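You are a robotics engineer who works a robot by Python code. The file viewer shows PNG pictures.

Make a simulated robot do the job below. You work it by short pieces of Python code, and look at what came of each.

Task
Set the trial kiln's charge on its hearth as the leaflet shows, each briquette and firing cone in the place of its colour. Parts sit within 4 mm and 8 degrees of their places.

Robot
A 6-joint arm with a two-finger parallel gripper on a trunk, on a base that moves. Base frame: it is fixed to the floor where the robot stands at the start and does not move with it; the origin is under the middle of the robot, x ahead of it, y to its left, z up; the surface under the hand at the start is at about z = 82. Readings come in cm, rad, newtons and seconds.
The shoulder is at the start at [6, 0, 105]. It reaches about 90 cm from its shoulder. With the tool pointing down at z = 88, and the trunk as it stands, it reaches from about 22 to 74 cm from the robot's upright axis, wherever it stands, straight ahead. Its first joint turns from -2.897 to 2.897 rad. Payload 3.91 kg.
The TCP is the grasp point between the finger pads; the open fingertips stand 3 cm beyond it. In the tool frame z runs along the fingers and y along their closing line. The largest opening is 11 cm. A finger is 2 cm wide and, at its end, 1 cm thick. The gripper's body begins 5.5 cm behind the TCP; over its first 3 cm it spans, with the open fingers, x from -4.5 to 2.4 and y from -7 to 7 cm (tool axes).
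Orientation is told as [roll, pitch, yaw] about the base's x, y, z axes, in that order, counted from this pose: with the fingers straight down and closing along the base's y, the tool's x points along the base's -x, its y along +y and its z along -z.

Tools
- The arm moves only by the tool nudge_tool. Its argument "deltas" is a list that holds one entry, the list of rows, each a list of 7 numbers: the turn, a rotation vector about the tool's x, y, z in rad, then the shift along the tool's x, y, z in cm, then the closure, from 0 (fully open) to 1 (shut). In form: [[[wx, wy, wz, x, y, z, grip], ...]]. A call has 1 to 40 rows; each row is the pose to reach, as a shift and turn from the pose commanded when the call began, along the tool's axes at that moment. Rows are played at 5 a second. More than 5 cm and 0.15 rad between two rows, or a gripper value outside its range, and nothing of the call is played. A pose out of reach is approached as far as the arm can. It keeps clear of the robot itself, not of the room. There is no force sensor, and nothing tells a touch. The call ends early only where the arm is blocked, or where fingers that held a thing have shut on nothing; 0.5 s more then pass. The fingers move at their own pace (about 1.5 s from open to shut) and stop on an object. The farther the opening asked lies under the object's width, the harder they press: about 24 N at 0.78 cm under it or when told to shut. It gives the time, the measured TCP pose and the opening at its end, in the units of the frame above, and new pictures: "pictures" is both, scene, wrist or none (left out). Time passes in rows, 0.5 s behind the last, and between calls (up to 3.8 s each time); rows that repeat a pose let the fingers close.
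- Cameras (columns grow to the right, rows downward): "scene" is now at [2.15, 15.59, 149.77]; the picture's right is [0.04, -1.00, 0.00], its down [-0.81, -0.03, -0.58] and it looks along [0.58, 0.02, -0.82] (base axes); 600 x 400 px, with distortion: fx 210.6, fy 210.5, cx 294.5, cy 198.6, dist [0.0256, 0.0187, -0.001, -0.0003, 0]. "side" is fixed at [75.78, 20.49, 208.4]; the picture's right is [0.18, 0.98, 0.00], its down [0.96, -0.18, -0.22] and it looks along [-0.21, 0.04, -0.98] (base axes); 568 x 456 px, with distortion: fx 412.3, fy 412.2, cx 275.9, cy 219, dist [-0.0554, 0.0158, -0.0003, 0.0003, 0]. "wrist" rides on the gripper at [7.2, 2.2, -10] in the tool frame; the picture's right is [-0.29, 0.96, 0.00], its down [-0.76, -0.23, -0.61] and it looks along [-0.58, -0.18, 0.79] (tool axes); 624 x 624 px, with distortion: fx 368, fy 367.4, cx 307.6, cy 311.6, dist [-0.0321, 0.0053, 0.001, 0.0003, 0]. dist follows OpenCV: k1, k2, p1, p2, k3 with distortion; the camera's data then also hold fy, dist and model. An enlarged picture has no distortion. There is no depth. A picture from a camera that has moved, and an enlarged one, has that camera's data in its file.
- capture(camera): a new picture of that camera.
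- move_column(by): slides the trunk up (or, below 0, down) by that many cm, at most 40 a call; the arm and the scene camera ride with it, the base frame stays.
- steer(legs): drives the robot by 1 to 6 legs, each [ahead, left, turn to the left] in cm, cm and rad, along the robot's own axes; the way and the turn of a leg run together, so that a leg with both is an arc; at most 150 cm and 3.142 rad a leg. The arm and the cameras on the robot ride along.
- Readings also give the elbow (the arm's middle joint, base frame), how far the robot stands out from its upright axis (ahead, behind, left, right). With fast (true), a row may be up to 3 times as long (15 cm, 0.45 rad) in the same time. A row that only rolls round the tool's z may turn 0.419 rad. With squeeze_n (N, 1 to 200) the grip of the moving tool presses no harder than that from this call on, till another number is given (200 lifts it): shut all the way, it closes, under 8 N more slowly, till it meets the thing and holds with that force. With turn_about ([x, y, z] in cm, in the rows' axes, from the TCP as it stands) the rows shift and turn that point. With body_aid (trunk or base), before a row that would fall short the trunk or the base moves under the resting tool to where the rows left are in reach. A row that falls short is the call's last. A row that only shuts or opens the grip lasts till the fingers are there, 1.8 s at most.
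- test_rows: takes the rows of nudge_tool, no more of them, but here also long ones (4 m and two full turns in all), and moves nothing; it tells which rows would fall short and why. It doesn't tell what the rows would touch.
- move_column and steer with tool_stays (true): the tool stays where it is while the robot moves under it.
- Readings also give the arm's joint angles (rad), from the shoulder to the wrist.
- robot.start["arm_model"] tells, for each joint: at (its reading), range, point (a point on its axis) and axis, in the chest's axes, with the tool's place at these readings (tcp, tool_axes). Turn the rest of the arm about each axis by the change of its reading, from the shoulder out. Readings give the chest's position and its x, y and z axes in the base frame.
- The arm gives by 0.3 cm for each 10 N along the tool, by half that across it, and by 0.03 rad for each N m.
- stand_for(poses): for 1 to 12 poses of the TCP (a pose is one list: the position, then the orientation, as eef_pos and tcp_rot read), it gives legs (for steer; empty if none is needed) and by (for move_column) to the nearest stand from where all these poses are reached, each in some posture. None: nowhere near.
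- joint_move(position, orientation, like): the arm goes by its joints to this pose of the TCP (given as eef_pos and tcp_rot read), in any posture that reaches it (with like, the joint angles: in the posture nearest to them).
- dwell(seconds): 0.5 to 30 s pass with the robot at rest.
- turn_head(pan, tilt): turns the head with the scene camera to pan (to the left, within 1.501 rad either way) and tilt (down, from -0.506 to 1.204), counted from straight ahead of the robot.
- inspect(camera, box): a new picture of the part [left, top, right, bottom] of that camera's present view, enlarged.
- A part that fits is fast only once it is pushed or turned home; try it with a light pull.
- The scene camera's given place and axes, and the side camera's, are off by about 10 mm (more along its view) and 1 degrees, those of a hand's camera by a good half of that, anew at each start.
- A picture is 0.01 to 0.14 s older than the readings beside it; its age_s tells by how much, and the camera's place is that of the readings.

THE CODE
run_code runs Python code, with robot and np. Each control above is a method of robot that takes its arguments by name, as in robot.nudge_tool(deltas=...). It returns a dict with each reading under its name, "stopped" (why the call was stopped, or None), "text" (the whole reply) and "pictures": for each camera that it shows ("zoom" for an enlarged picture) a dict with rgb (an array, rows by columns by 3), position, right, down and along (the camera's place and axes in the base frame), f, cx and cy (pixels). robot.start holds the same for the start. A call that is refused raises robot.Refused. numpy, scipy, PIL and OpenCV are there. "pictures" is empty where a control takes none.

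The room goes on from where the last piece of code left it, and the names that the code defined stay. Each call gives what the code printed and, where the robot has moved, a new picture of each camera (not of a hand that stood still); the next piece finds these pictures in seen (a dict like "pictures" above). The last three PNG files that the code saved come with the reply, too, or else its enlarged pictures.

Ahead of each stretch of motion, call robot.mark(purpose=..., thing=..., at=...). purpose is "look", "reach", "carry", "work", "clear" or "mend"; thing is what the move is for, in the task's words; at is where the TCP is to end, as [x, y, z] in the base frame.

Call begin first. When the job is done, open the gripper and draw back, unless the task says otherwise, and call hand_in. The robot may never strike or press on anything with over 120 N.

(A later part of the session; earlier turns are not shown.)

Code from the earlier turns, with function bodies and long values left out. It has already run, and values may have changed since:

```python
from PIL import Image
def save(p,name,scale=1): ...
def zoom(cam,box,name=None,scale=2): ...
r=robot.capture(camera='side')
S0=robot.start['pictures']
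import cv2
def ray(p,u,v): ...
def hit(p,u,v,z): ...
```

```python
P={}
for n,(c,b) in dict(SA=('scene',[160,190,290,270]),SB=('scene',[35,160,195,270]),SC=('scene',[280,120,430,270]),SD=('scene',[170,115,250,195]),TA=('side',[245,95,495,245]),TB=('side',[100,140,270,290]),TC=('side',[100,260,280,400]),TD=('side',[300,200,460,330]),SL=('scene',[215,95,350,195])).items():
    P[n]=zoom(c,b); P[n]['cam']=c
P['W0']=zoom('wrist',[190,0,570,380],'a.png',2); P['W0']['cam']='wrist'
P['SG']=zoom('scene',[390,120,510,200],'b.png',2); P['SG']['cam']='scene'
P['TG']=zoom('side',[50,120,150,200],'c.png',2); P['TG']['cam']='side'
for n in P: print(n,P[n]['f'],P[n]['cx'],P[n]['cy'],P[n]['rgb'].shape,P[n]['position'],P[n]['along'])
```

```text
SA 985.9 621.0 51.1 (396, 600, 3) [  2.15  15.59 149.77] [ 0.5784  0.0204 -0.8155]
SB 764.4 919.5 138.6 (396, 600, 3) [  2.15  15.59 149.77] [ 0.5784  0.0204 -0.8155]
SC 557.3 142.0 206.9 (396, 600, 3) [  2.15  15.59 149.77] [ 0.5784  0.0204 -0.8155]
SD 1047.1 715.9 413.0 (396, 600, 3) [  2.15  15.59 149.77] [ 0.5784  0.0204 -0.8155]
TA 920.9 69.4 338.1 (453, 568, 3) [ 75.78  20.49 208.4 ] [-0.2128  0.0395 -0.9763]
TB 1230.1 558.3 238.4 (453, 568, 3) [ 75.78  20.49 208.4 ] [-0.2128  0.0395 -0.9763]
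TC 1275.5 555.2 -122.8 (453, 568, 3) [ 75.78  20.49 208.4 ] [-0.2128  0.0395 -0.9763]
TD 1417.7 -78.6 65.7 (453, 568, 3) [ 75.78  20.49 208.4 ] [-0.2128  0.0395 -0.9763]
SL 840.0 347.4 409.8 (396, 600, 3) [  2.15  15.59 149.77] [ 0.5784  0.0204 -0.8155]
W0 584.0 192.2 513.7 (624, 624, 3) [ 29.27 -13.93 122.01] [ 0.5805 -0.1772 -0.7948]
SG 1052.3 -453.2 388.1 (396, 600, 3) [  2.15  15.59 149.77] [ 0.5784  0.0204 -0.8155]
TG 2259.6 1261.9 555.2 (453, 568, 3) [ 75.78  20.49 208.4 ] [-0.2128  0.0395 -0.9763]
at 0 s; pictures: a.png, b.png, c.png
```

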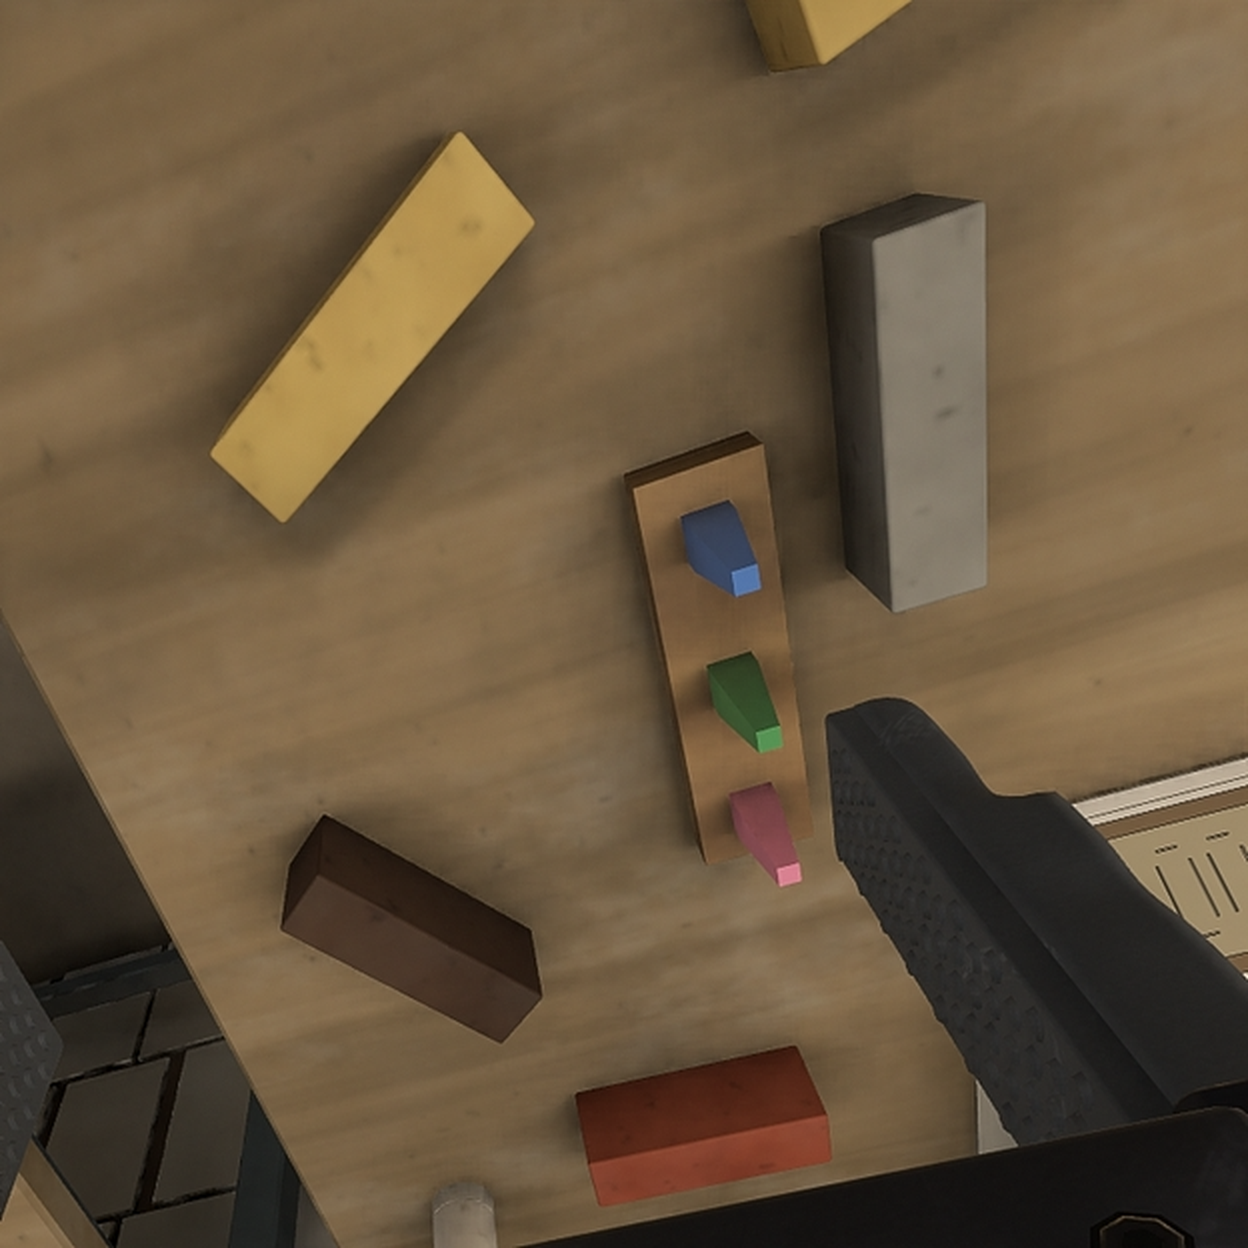

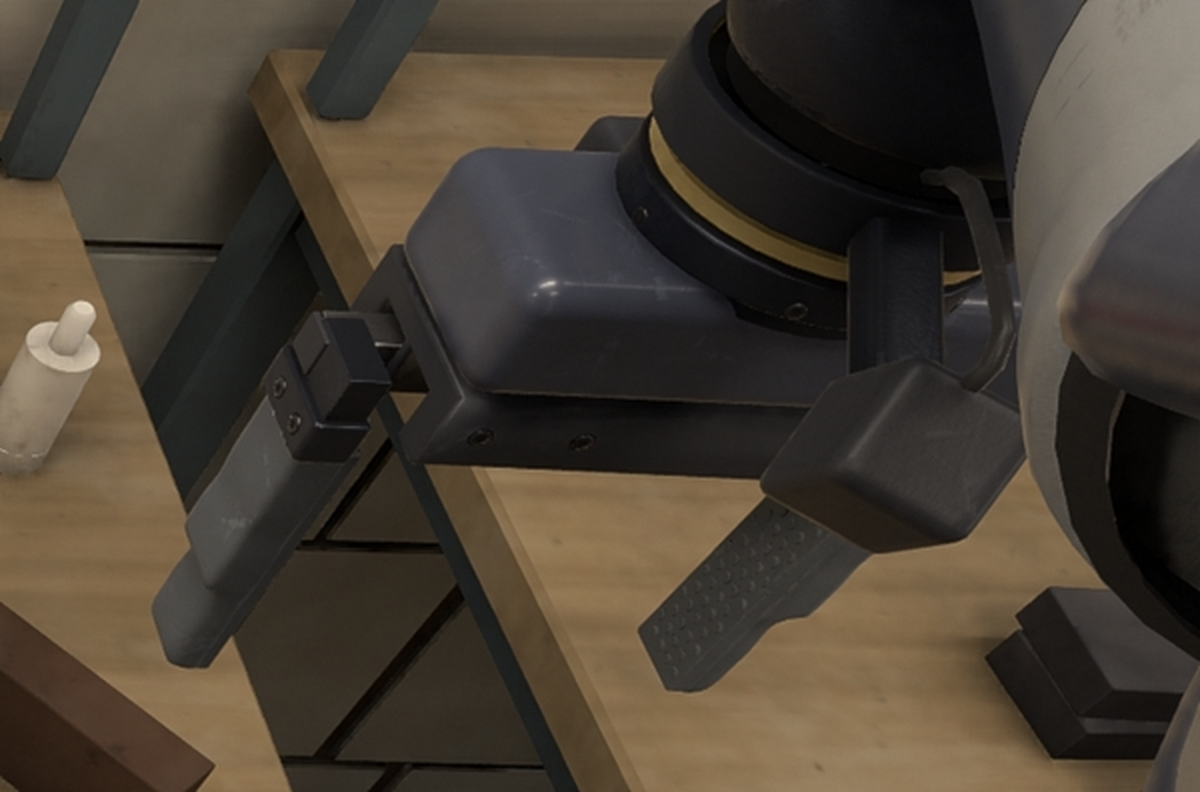

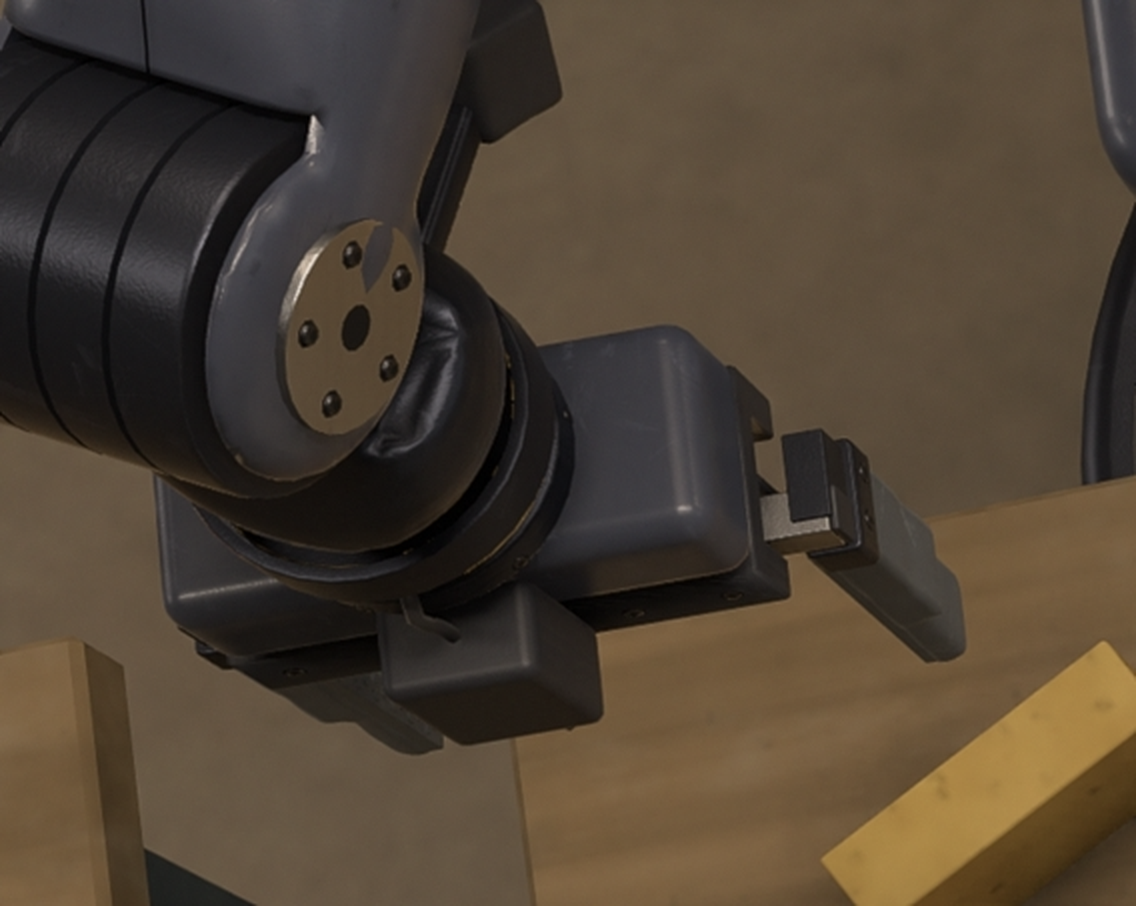

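```python
from scipy.optimize import least_squares
from scipy.spatial.transform import Rotation as Rot
np.set_printoptions(precision=2,suppress=True,linewidth=160)
V={'c_side':np.zeros(6),'c_scene':np.zeros(6),'c_wrist':np.zeros(6)}
def campose(p,V_=None):
    V_=V if V_ is None else V_
    R=np.array([p['right'],p['down'],p['along']],float).T
    if '_R' not in p:
        u,s,vt=np.linalg.svd(R); p['_R']=u@vt
    R=p['_R']; c=V_['c_'+p['cam']]
    o=np.array(p['position'],float)+R@c[:3]
    R=R@Rot.from_rotvec(c[3:]).as_matrix()
    if p.get('pose') in V_:
        d=V_[p['pose']]; o=o+d[:3]; R=Rot.from_rotvec(d[3:]).as_matrix()@R
    return o,R
def proj(p,X,V_=None,oR=None):
    o,R=campose(p,V_) if oR is None else oR
    Y=(np.atleast_2d(X)-o)@R
    x=Y[:,0]/Y[:,2]; y=Y[:,1]/Y[:,2]
    if p.get('dist') is not None:
        k1,k2,p1,p2,k3=p['dist']; r2=x*x+y*y; k=1+k1*r2+k2*r2*r2+k3*r2**3
        x,y=x*k+2*p1*x*y+p2*(r2+2*x*x), y*k+p1*(r2+2*y*y)+2*p2*x*y
    return np.stack([p['f']*x+p['cx'],p.get('fy',p['f'])*y+p['cy']],1)
def cray(p,U,Vv,s=2):
    u=(U+.5)/s-.5; v=(Vv+.5)/s-.5
    if p.get('dist') is not None:
        K=np.array([[p['f'],0,p['cx']],[0,p.get('fy',p['f']),p['cy']],[0,0,1.]])
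        x,y=cv2.undistortPoints(np.array([[[u,v]]],float),K,np.array(p['dist'],float))[0,0]
    else: x=(u-p['cx'])/p['f']; y=(v-p['cy'])/p['f']
    o,R=campose(p); d=R@np.array([x,y,1.]); return o,d/np.linalg.norm(d)
def chit(n,U,Vv,z,s=2):
    o,d=cray(P[n],U,Vv,s); return o+d*(z-o[2])/d[2]
def tri(*obs):
    A=np.zeros((3,3)); b=np.zeros(3); rs=[]
    for ob in obs:
        o,d=cray(P[ob[0]],*ob[1:]); M=np.eye(3)-np.outer(d,d); A+=M; b+=M@o; rs.append((o,M))
    X=np.linalg.solve(A,b); return X,round(max(np.linalg.norm(M@(X-o)) for o,M in rs),2)
pts={
'hFL':[('SA',245,130),('TA',556,524)],'hFR':[('SA',1087,151),('TA',100,621),('TB',1063,404)],'hNR':[('SA',1051,645),('TA',44,359),('TB',989,52)],'hNL':[('SA',62,621),('TA',486,267)],
'pegFL':[('SA',311,213),('TA',485,472)],'pegNL':[('SA',217,486),('TA',447,329)],'pegR':[('SA',949,361),('TA',129,470),('TB',1104,202)],
'aFL':[('SB',335,354),('TA',1001,368)],'aFR':[('SB',933,369),('TA',611,451)],'aNR':[('SB',800,688),('TA',554,246)],'aNL':[('SB',117,671),('TA',935,168)],
'ahFL':[('SB',353,399),('TA',961,343)],'ahNL':[('SB',206,617),('TA',915,204)],'ahR':[('SB',819,517),('TA',612,340)],
'bFL':[('SB',535,67),('TA',1086,620)],'bFR':[('SB',1056,80),('TA',683,707)],'bNR':[('SB',957,318),('TA',624,490)],'bNL':[('SB',372,302),('TA',1016,408)],
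'bhL':[('SB',501,179),('TA',1019,519)],'bhFR':[('SB',1000,112),('TA',706,665)],'bhNR':[('SB',927,275),('TA',662,516)],
'y1a':[('SC',457,686),('TB',684,136)],'y1b':[('SC',614,650),('TB',511,216),('W0',822,64)],'y1c':[('SC',633,692),('TB',490,172)],'y1d':[('SC',470,731),('TB',662,93)],
'y2a':[('SC',731,640),('TB',375,259),('W0',535,222)],'y2b':[('SC',855,575),('TB',221,380),('W0',283,523)],'y2c':[('SC',886,609),('TB',191,342),('W0',210,455)],'y2d':[('SC',760,677),('TB',344,222),('W0',460,131)],
'g1a':[('SC',532,455),('TB',620,458),('W0',987,586)],'g1b':[('SC',574,456),('TB',567,467),('W0',894,612)],'g1c':[('SC',590,590),('TB',540,284),('W0',873,238)],'g1d':[('SC',544,589),('TB',591,275),('W0',985,201)],
'b1a':[('SC',763,322),('TB',299,770),('W0',502,1043)],'b1b':[('SC',743,339),('TB',335,728),('W0',542,996)],'b1c':[('SC',878,408),('TB',152,647),('W0',281,929)],'b1d':[('SC',859,428),('TB',187,606),('W0',321,876)],
'r1a':[('SC',587,215),('TC',538,227),('W0',831,1159)],'r1b':[('SC',714,220),('TC',328,264),('W0',600,1205)],'r1c':[('SC',717,246),('TC',321,206),('W0',589,1163)],'r1d':[('SC',589,241),('TC',530,169),('W0',827,1114)],
'cB':[('SC',658,482),('TB',457,413),('W0',746,580)],'cG':[('SC',645,418),('TB',473,509),('W0',769,739)],'cP':[('SC',632,359),('TB',489,606),('W0',789,873)],
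'r2a':[('SD',332,427),('TD',780,288)],'r2b':[('SD',366,451),('TD',721,265)],'r2c':[('SD',559,320),('TD',648,474)],'r2d':[('SD',523,298),('TD',709,498)],
'p1':[('SC',806,168),('TC',164,352)],'p2':[('SC',646,113),('TC',436,430)],'p3':[('SC',304,404),('TB',918,401)],'p4':[('SD',567,450),('TD',498,229)],'p5':[('SD',715,215),('TD',524,574)],'p6':[('SD',502,159),('TD',783,604)],
'fRf':[('SG',638,630),('TG',442,748)],'fRn':[('SG',666,688)],'fLn':[('W0',826,717)],'fLf':[('W0',835,855)],
}
fixed={'fRf':[37.35,-21.6,109.1],'fRn':[35.35,-21.6,109.1],'fLn':[35.35,-10.6,109.1],'fLf':[37.35,-10.6,109.1]}
groups={'h':['hFL','hFR','hNR','hNL'],'peg':['pegFL','pegNL','pegR'],'sh':[k for k in pts if k[0] in 'ab' and k[1]!='1'],'br':[k for k in pts if len(k)==3 and k[1] in '12'],'cone':['cB','cG','cP'],'prop':['p1','p2','p3','p4','p5','p6']}
for k in pts: V['X'+k]=np.array(fixed[k],float) if k in fixed else tri(*pts[k])[0]
def solve(keys,fun,**kw):
    sz=[len(V[k]) for k in keys]; x0=np.concatenate([V[k] for k in keys])
    def un(x):
        W=dict(V); i=0
        for k,s in zip(keys,sz): W[k]=x[i:i+s]; i+=s
        return W
    r=least_squares(lambda x:fun(un(x)),x0,x_scale='jac',**kw)
    W=un(r.x)
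    for k in keys: V[k]=W[k].copy()
    return r
def f0(W):
    res=[]; C={n:campose(P[n],W) for n in P}
    for k,obs in pts.items():
        for n,U,Vv in obs:
            res+=list((proj(P[n],W['X'+k],oR=C[n])[0]-np.array([(U+.5)/2-.5,(Vv+.5)/2-.5]))/0.6)
        if k in fixed: res+=list((W['X'+k]-fixed[k])/0.15)
    for g,ks in groups.items():
        z=np.array([W['X'+k][2] for k in ks]); res+=list((z-z.mean())/0.02)
    for c,s in (('side',1),('scene',1),('wrist',.55)):
        res+=list(W['c_'+c][:3]/(0.7*s)); res+=list(W['c_'+c][3:]/(0.012*s))
    return np.array(res)
r=solve(['c_side','c_scene','c_wrist']+['X'+k for k in pts],f0,loss='soft_l1')
print(r.cost,len(r.fun),np.abs(r.fun).max())
for c in ('side','scene','wrist'): print(c,V['c_'+c][:3],np.degrees(V['c_'+c][3:]))
for k in pts: print(k,V['X'+k])
```

```text
50.767245886917394 356 3.6084743426730865
side [-0.18 -0.24 -0.19] [-0.39 -0.22  0.03]
scene [-0.23  0.3   0.89] [-0.14  0.49 -1.23]
wrist [-0.29 -0.29 -0.82] [-0.2  -0.1   0.07]
hFL [43.93 55.43 84.82]
hFR [44.97 22.7  84.81]
hNR [25.21 22.13 84.81]
hNL [24.21 54.81 84.82]
pegFL [39.66 51.06 85.97]
pegNL [28.75 50.75 85.97]
pegR [34.95 26.66 85.96]
aFL [38.5  89.09 84.98]
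aFR [39.42 60.34 84.98]
aNR [23.53 59.81 84.98]
aNL [22.67 88.6  84.98]
ahFL [36.14 86.77 84.98]
ahNL [25.19 86.45 84.98]
ahR [31.37 62.39 84.98]
bFL [57.36 89.65 84.98]
bFR [58.25 60.86 84.98]
bNR [42.4  60.36 84.98]
bNL [41.59 89.2  84.98]
bhL [49.52 87.16 84.98]
bhFR [55.73 63.09 84.98]
bhNR [44.8  62.75 84.98]
y1a [27.59  5.7  86.6 ]
y1b [30.32 -3.81 86.6 ]
y1c [27.73 -4.56 86.6 ]
y1d [24.98  4.97 86.6 ]
y2a [ 31.35 -10.99  86.61]
y2b [ 36.28 -19.57  86.6 ]
y2c [ 33.99 -20.91  86.6 ]
y2d [ 29.04 -12.33  86.6 ]
g1a [44.11  0.01 86.6 ]
g1b [44.09 -2.7  86.61]
g1c [34.2  -2.81 86.6 ]
g1d [34.22 -0.1  86.6 ]
b1a [ 56.89 -17.94  86.6 ]
b1b [ 55.13 -15.98  86.6 ]
b1c [ 49.43 -24.43  86.6 ]
b1d [ 47.7  -22.46  86.61]
r1a [67.1  -6.07 86.6 ]
r1b [ 67.03 -15.98  86.6 ]
r1c [ 64.32 -15.94  86.6 ]
r1d [64.39 -6.05 86.6 ]
cB [40.96 -7.33 88.91]
cG [45.95 -7.18 88.91]
cP [50.9  -7.01 88.91]
r2a [63.95 63.35 86.6 ]
r2b [62.53 61.28 86.6 ]
r2c [70.8  55.82 86.61]
r2d [72.22 58.   86.6 ]
p1 [ 69.82 -22.67  90.11]
p2 [ 75.45 -10.99  90.11]
p3 [44.83 15.5  90.11]
p4 [59.69 51.1  90.12]
p5 [73.98 48.83 90.12]
p6 [77.1  59.01 90.11]
fRf [ 37.34 -21.62 109.07]
fRn [ 35.46 -21.56 109.13]
fLn [ 35.37 -10.6  109.11]
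fLf [ 37.33 -10.62 109.08]
at 0 s; pictures: none, as the robot has not moved
```

```python
def zat(n,U,Vv,xy,s=2):
    o,d=cray(P[n],U,Vv,s); t=(np.array(xy[:2])-o[:2])@d[:2]/(d[:2]@d[:2]); X=o+t*d; return X
print('g1 bottom',tri(('SC',576,621),('W0',821,230)), tri(('SC',533,620),('W0',916,194)))
print('br1 bottom',tri(('SC',828,462),('W0',324,814)), tri(('SC',720,376),('W0',531,928),('TB',361,738)))
print('r1 bottom',tri(('SC',700,286),('W0',576,1094)), tri(('SC',576,280),('W0',796,1046),('TB',549,174)))
print('shelf bottom edge',zat('SB',811,697,V['XaNR']),zat('SB',965,331,V['XbNR']))
print('hearth bottom',zat('SA',105,655,V['XhNL']))
print('leaf TL',tri(('SL',113,61),('TD',463,443)),'TR',tri(('SL',1087,93),('TC',618,257)),'BL',tri(('SL',182,712),('TD',259,177)),'BR',tri(('SL',1012,738),('TB',688,679)))
print('stand',chit('TC',735,351,82.2),chit('TD',360,596,82.2))
print('rack top',tri(('SC',608,545),('TB',516,394),('W0',763,445)),tri(('SC',671,547),('TB',441,408),('W0',633,489)),tri(('SC',583,380),('TB',561,652)))
print('prop shoulder',zat('SC',303,418,V['Xp3']),zat('SD',585,488,V['Xp4']), 'dia',np.linalg.norm(chit('TB',891,412,88)-chit('TB',950,412,88)),'pin',np.linalg.norm(chit('TD',478,232,89.5)-chit('TD',513,232,89.5)))
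print('hole dia',np.linalg.norm(chit('TD',700,116,85)-chit('TD',732,116,85)))
print('peg dia',np.linalg.norm(chit('SA',932,369,85.2)-chit('SA',968,369,85.2)))
print('table front',chit('TB',345,133,81.8),chit('TA',1130,103,81.8),'back',chit('TC',150,902,81.8),chit('TC',1130,681,81.8),'post',chit('TC',190,770,81.8),chit('TC',195,820,81.8))
print('holder',[chit('TC',*q,84.2) for q in [(873,395),(931,381),(972,594),(913,607)]])
print('g2',[chit('TC',*q,86.6) for q in [(585,623),(763,487),(798,535),(620,672)]])
print('br2',[chit('TC',*q,86.6) for q in [(296,586),(349,558),(440,759),(388,788)]])
P['SP']=zoom('scene',[240,255,420,375],'a.png',2); P['SP']['cam']='scene'
P['TP']=zoom('side',[130,60,280,180],'b.png',2); P['TP']['cam']='side'
P['SU']=zoom('scene',[340,0,560,150],'c.png',2); P['SU']['cam']='scene'
```

```text
g1 bottom (array([34.22, -2.91, 82.27]), np.float64(0.04)) (array([34.21, -0.19, 82.01]), np.float64(0.0))
br1 bottom (array([ 47.51, -22.29,  82.45]), np.float64(0.04)) (array([ 55.11, -15.98,  82.07]), np.float64(0.09))
r1 bottom (array([ 64.08, -15.92,  82.36]), np.float64(0.03)) (array([ 39.77,  -2.19, 107.66]), np.float64(9.11))
shelf bottom edge [23.48 59.83 83.96] [42.35 60.41 83.84]
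hearth bottom [24.2  54.82 81.63]
leaf TL (array([ 69.37,  43.33, 108.27]), np.float64(0.04)) TR (array([ 70.32,   1.5 , 108.25]), np.float64(0.05)) BL (array([54.35, 42.92, 82.47]), np.float64(0.03)) BR (array([55.27,  1.13, 82.56]), np.float64(0.01))
stand [74.42  1.6  82.2 ] [73.49 43.37 82.2 ]
rack top (array([39.03, -5.31, 83.79]), np.float64(0.12)) (array([39.07, -9.32, 83.95]), np.float64(0.04)) (array([52.88, -4.97, 83.7 ]), np.float64(0.06))
prop shoulder [44.83 15.47 88.49] [59.7  51.08 88.06] dia 2.9780312663692623 pin 1.4901838558671685
hole dia 1.4254370059753616
peg dia 1.2912646813681896
table front [ 22.16 -13.01  81.8 ] [ 18.88 106.22  81.8 ] back [ 94.11 -28.97  81.8 ] [92.8  17.58 81.8 ] post [ 88.69 -26.52  81.8 ] [ 90.93 -26.53  81.8 ]
holder [array([77.63,  8.02, 84.2 ]), array([77.5 , 10.83, 84.2 ]), array([87.35, 11.09, 84.2 ]), array([87.42,  8.29, 84.2 ])]
g2 [array([85.16, -6.32, 86.6 ]), array([80.73,  2.6 , 86.6 ]), array([83.12,  3.85, 86.6 ]), array([87.56, -5.05, 86.6 ])]
br2 [array([ 81.16, -19.11,  86.6 ]), array([ 80.38, -16.58,  86.6 ]), array([ 89.78, -13.58,  86.6 ]), array([ 90.58, -16.04,  86.6 ])]
at 0 s; pictures: a.png, b.png, c.png
```

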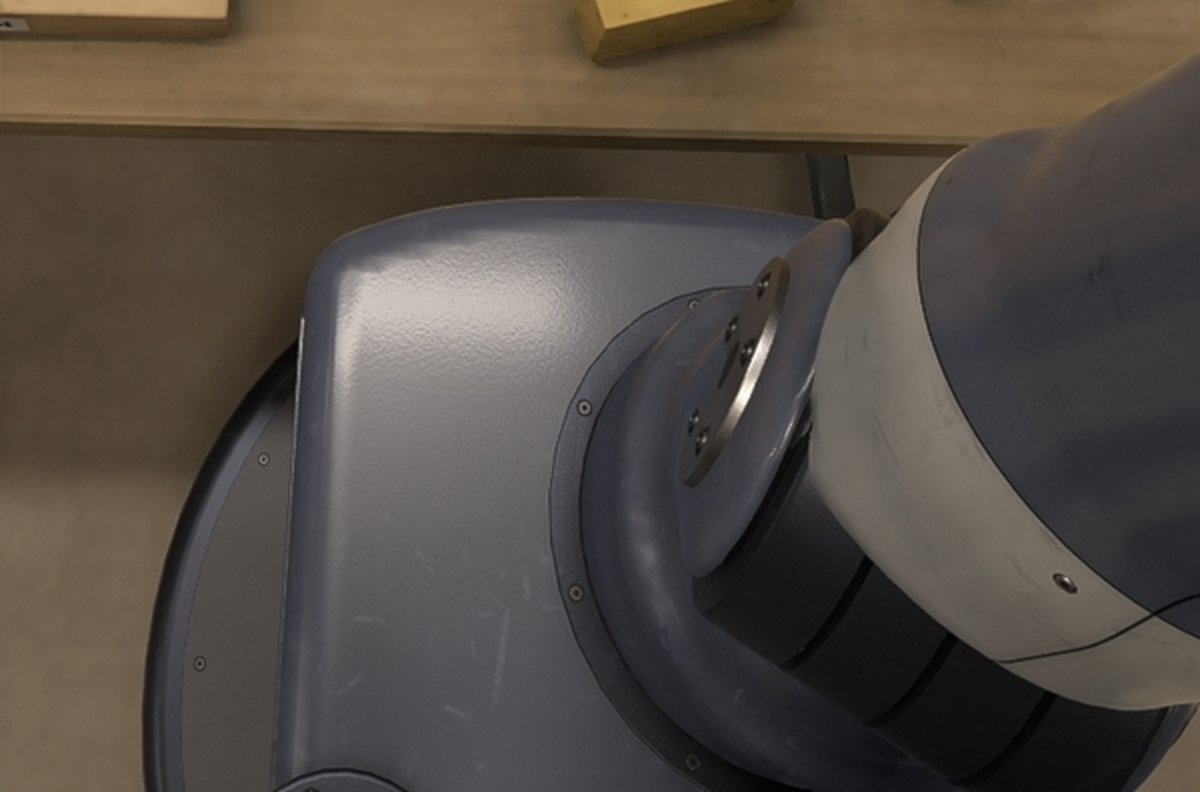

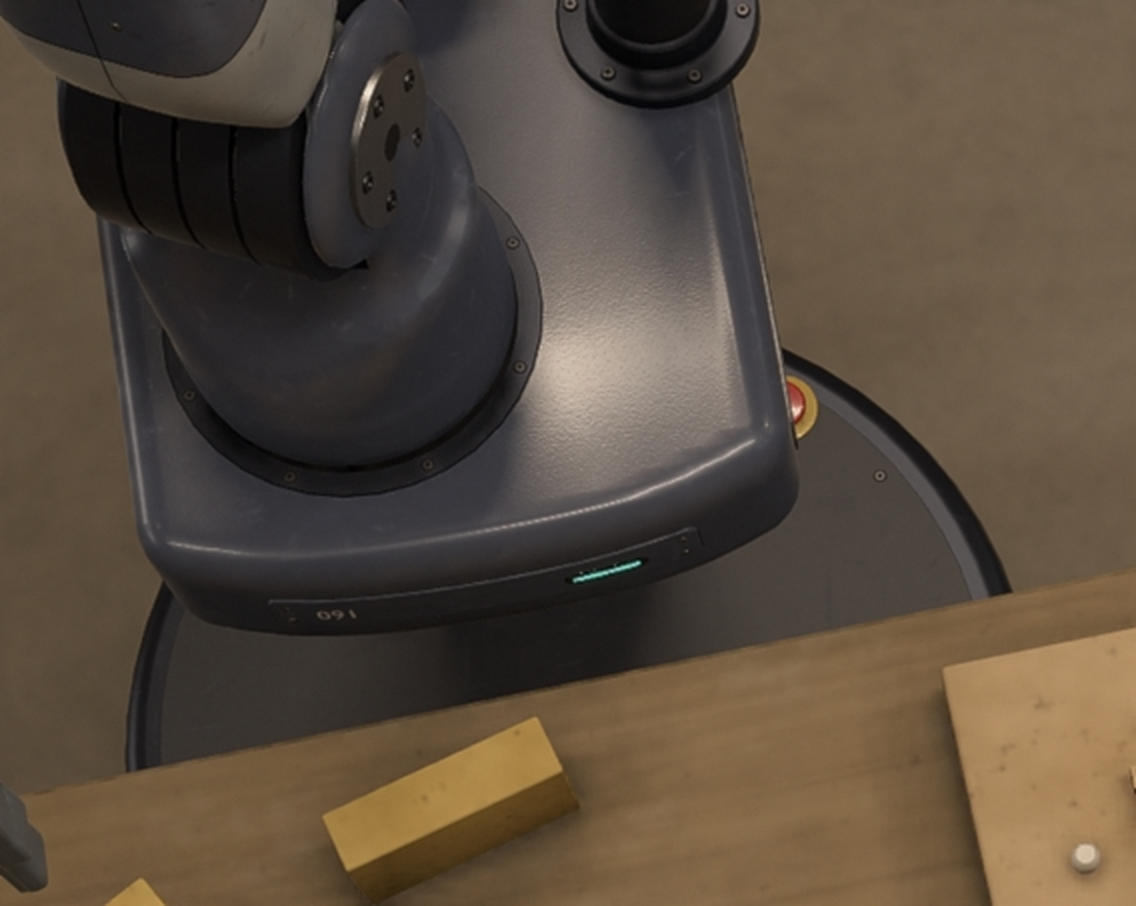

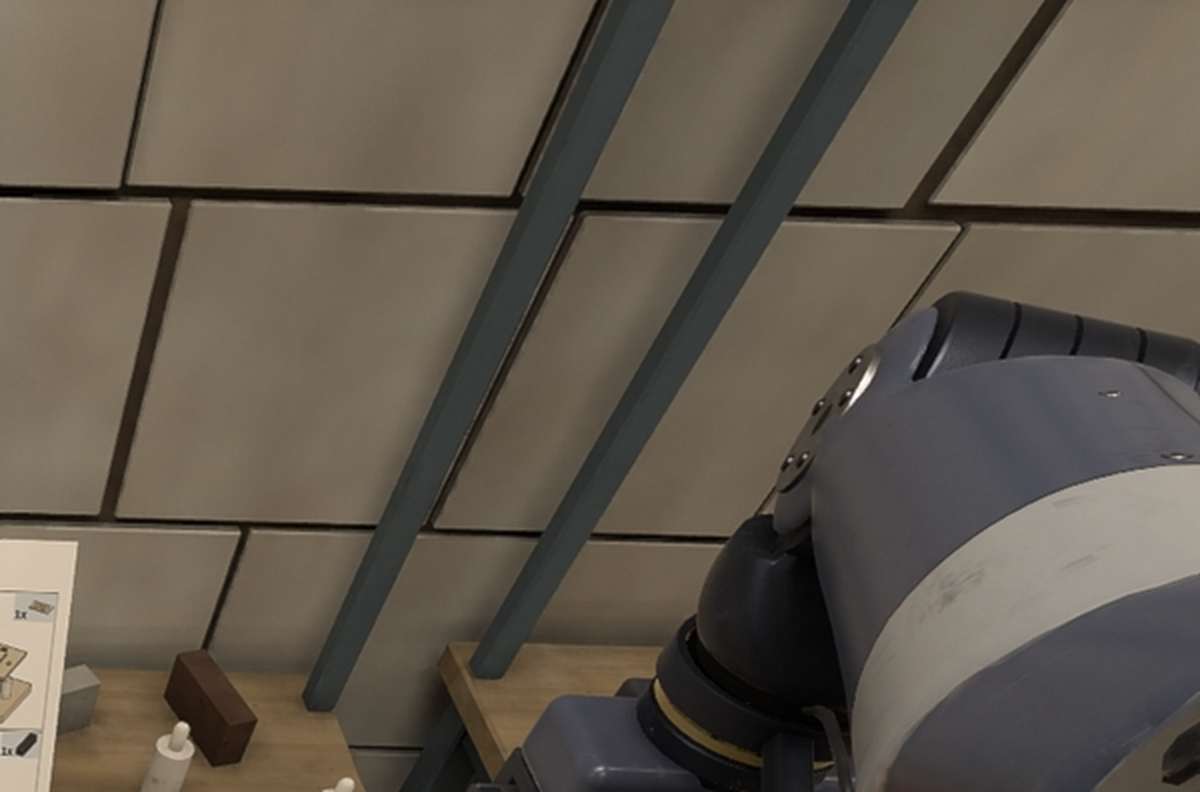

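```python
print('screws',tri(('SP',584,408),('TP',519,367)),tri(('SP',576,593),('TP',513,242)),tri(('SP',694,305),('TP',428,465)))
print('base screw',tri(('SP',263,459),('TP',880,475)))
for z in (88,87,86): print(z,[chit('SP',*q,z) for q in [(330,245),(450,205),(580,197),(800,215)]])
for z in (83,82,81,80,79): print(z,[chit('TP',*q,z) for q in [(790,515),(650,577),(480,617),(330,635),(195,617)]])
z=zoom('side',[165,120,245,165]); a=np.clip((z['rgb']/255.)**0.5*1.6,0,1)*255; Image.fromarray(a.astype(np.uint8)).resize((1136,906),Image.LANCZOS).save('a.png')
z=zoom('scene',[0,250,200,400],'b.png')
z=zoom('side',[60,0,260,150],'c.png')
for pose in ([82.5,9.5,86,0,0,0],[85.5,-16,87,0,0,0],[77,59,88,0,0,0]):
    print(robot.stand_for(poses=[pose])['text'])
```

```text
screws (array([ 9.7 ,  6.69, 88.06]), np.float64(0.03)) (array([ 3.87,  7.25, 88.13]), np.float64(0.0)) (array([13.5 ,  2.22, 88.12]), np.float64(0.02))
base screw (array([ 8.86, 20.35, 70.05]), np.float64(0.79))
88 [array([14.99, 16.69, 88.  ]), array([16.77, 11.89, 88.  ]), array([17.37,  6.56, 88.  ]), array([17.14, -2.42, 88.  ])]
87 [array([15.2 , 16.71, 87.  ]), array([17.01, 11.83, 87.  ]), array([17.61,  6.41, 87.  ]), array([17.38, -2.72, 87.  ])]
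86 [array([15.4 , 16.72, 86.  ]), array([17.24, 11.76, 86.  ]), array([17.86,  6.26, 86.  ]), array([17.62, -3.02, 86.  ])]
83 [array([16.17, 16.84, 83.  ]), array([17.93, 10.32, 83.  ]), array([18.41,  2.7 , 83.  ]), array([18.04, -3.89, 83.  ]), array([16.12, -9.61, 83.  ])]
82 [array([15.7 , 16.82, 82.  ]), array([17.47, 10.24, 82.  ]), array([17.96,  2.56, 82.  ]), array([17.58, -4.08, 82.  ]), array([15.64, -9.85, 82.  ])]
81 [array([15.22, 16.79, 81.  ]), array([17.01, 10.16, 81.  ]), array([17.5 ,  2.42, 81.  ]), array([17.12, -4.27, 81.  ]), array([ 15.17, -10.09,  81.  ])]
80 [array([14.75, 16.76, 80.  ]), array([16.55, 10.08, 80.  ]), array([17.05,  2.28, 80.  ]), array([16.67, -4.47, 80.  ]), array([ 14.7 , -10.32,  80.  ])]
79 [array([14.28, 16.73, 79.  ]), array([16.09, 10.  , 79.  ]), array([16.6 ,  2.13, 79.  ]), array([16.21, -4.66, 79.  ]), array([ 14.22, -10.56,  79.  ])]
legs: [[22.5, 7.5, 0.0]]
by: 10.0
legs: [[22.5, 7.5, 0.0]]
by: 10.0
legs: [[22.5, 37.5, 0.0]]
by: 10.0
at 0 s; pictures: scene, wrist, side, a.png, b.png, c.png
```

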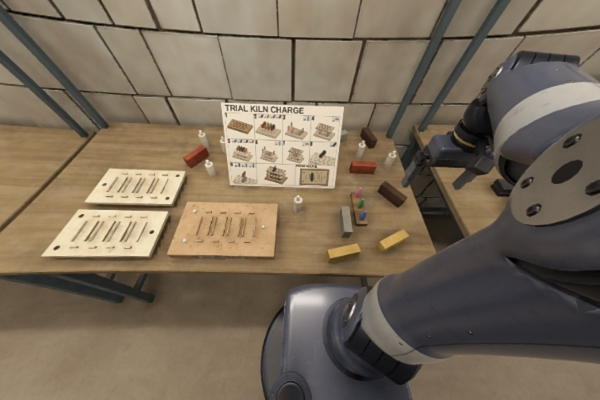

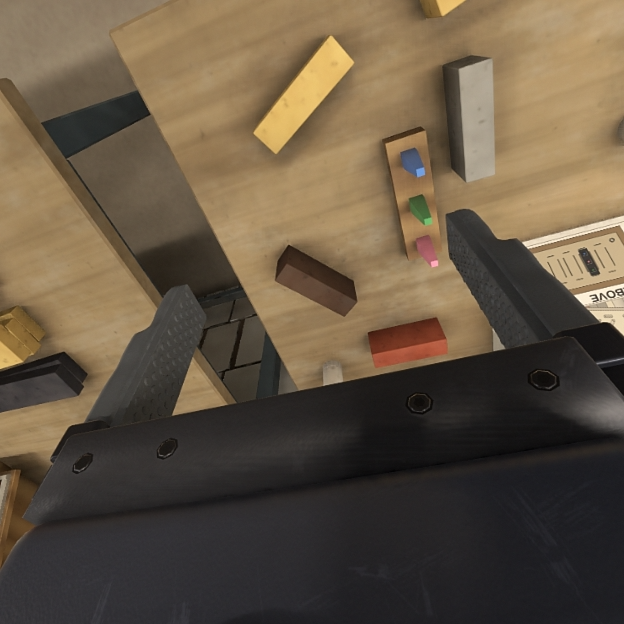

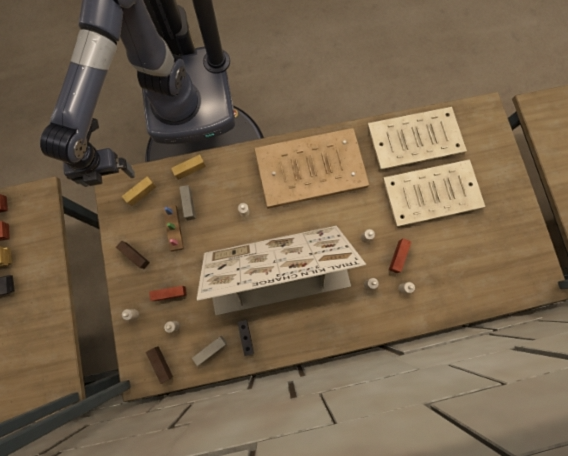

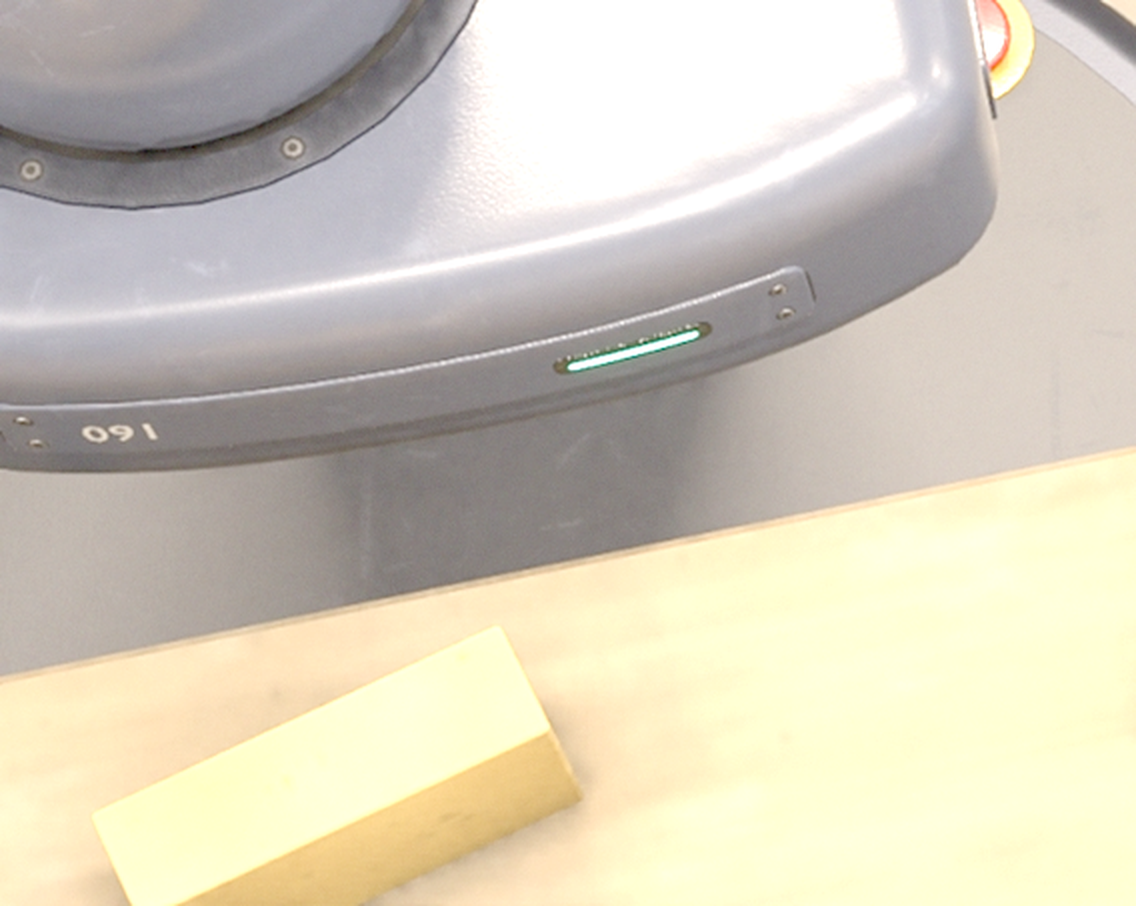

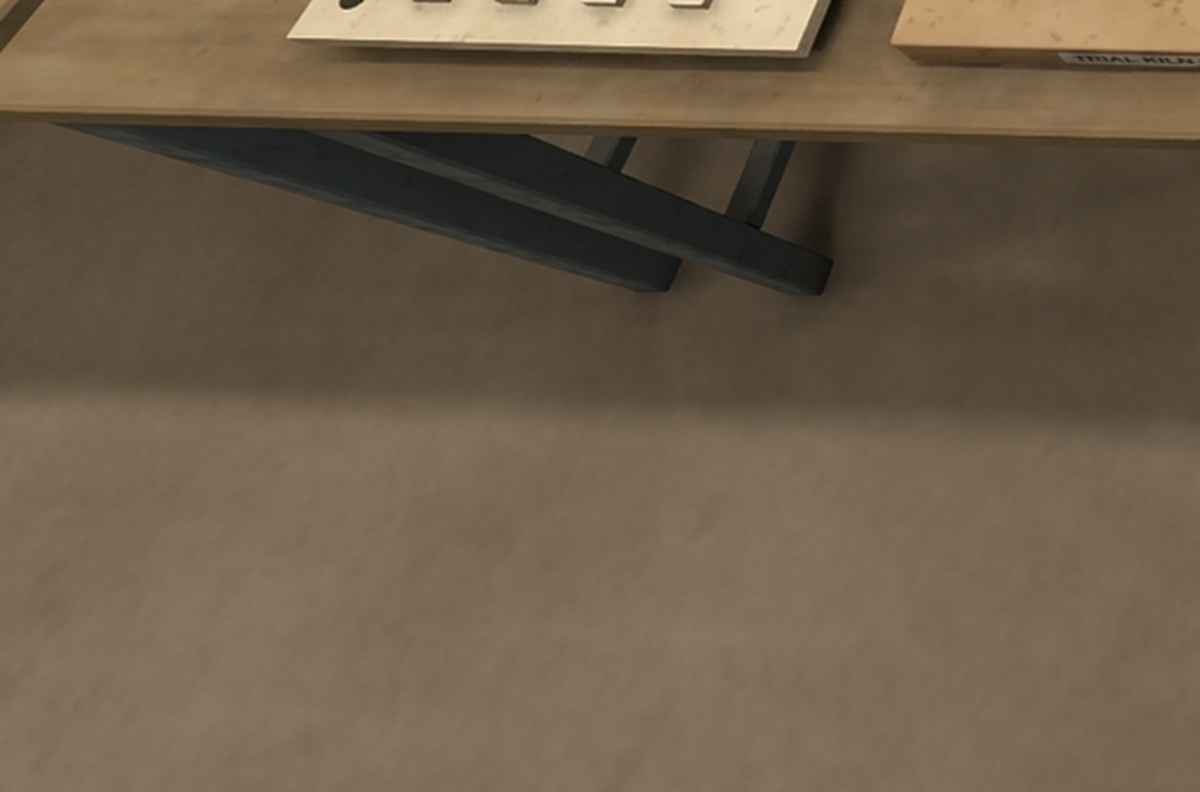

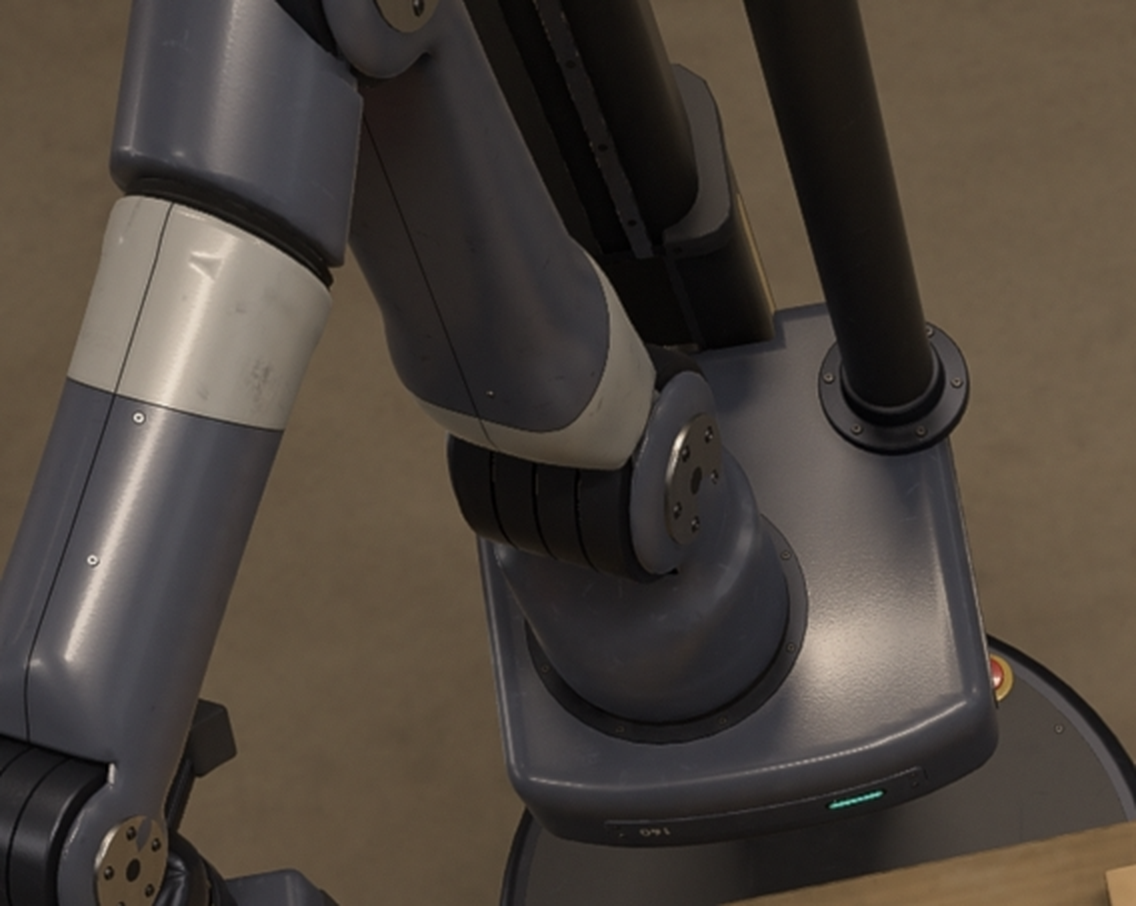

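```python
P['SLeg']=zoom('scene',[0,250,200,400]); P['SLeg']['cam']='scene'
print('left leg foot',chit('SLeg',822,295,0),chit('SLeg',833,262,0),chit('SLeg',788,294,0))
P['T0']=dict(S0['side'],cam='side'); P['Wf0']=dict(S0['wrist'],cam='wrist')
print('table corners',chit('T0',1246,231,82,2.5),chit('Wf0',110,35,82,1))
P['WL']=zoom('wrist',[0,0,240,240],'a.png',2); P['WL']['cam']='wrist'
P['WF']=zoom('wrist',[60,260,240,440],'b.png',2); P['WF']['cam']='wrist'
for z in (10,15,20): print('right stretcher',chit('SP',812,215,z),chit('SP',807,158,z), 'left',chit('SLeg',750,220,z))
```

```text
left leg foot [ 22.83 102.54   0.  ] [ 26.42 102.77   0.  ] [ 22.73 106.54   0.  ]
table corners [ 18.93 107.74  82.  ] [ 23.18 -30.97  82.  ]
right stretcher [ 36.07 -26.94  10.  ] [ 41.24 -27.16  10.  ] left [ 28.66 108.07  10.  ]
right stretcher [ 34.85 -25.4   15.  ] [ 39.84 -25.61  15.  ] left [ 27.71 104.75  15.  ]
right stretcher [ 33.64 -23.86  20.  ] [ 38.44 -24.06  20.  ] left [ 26.77 101.43  20.  ]
at 0 s; pictures: a.png, b.png
```

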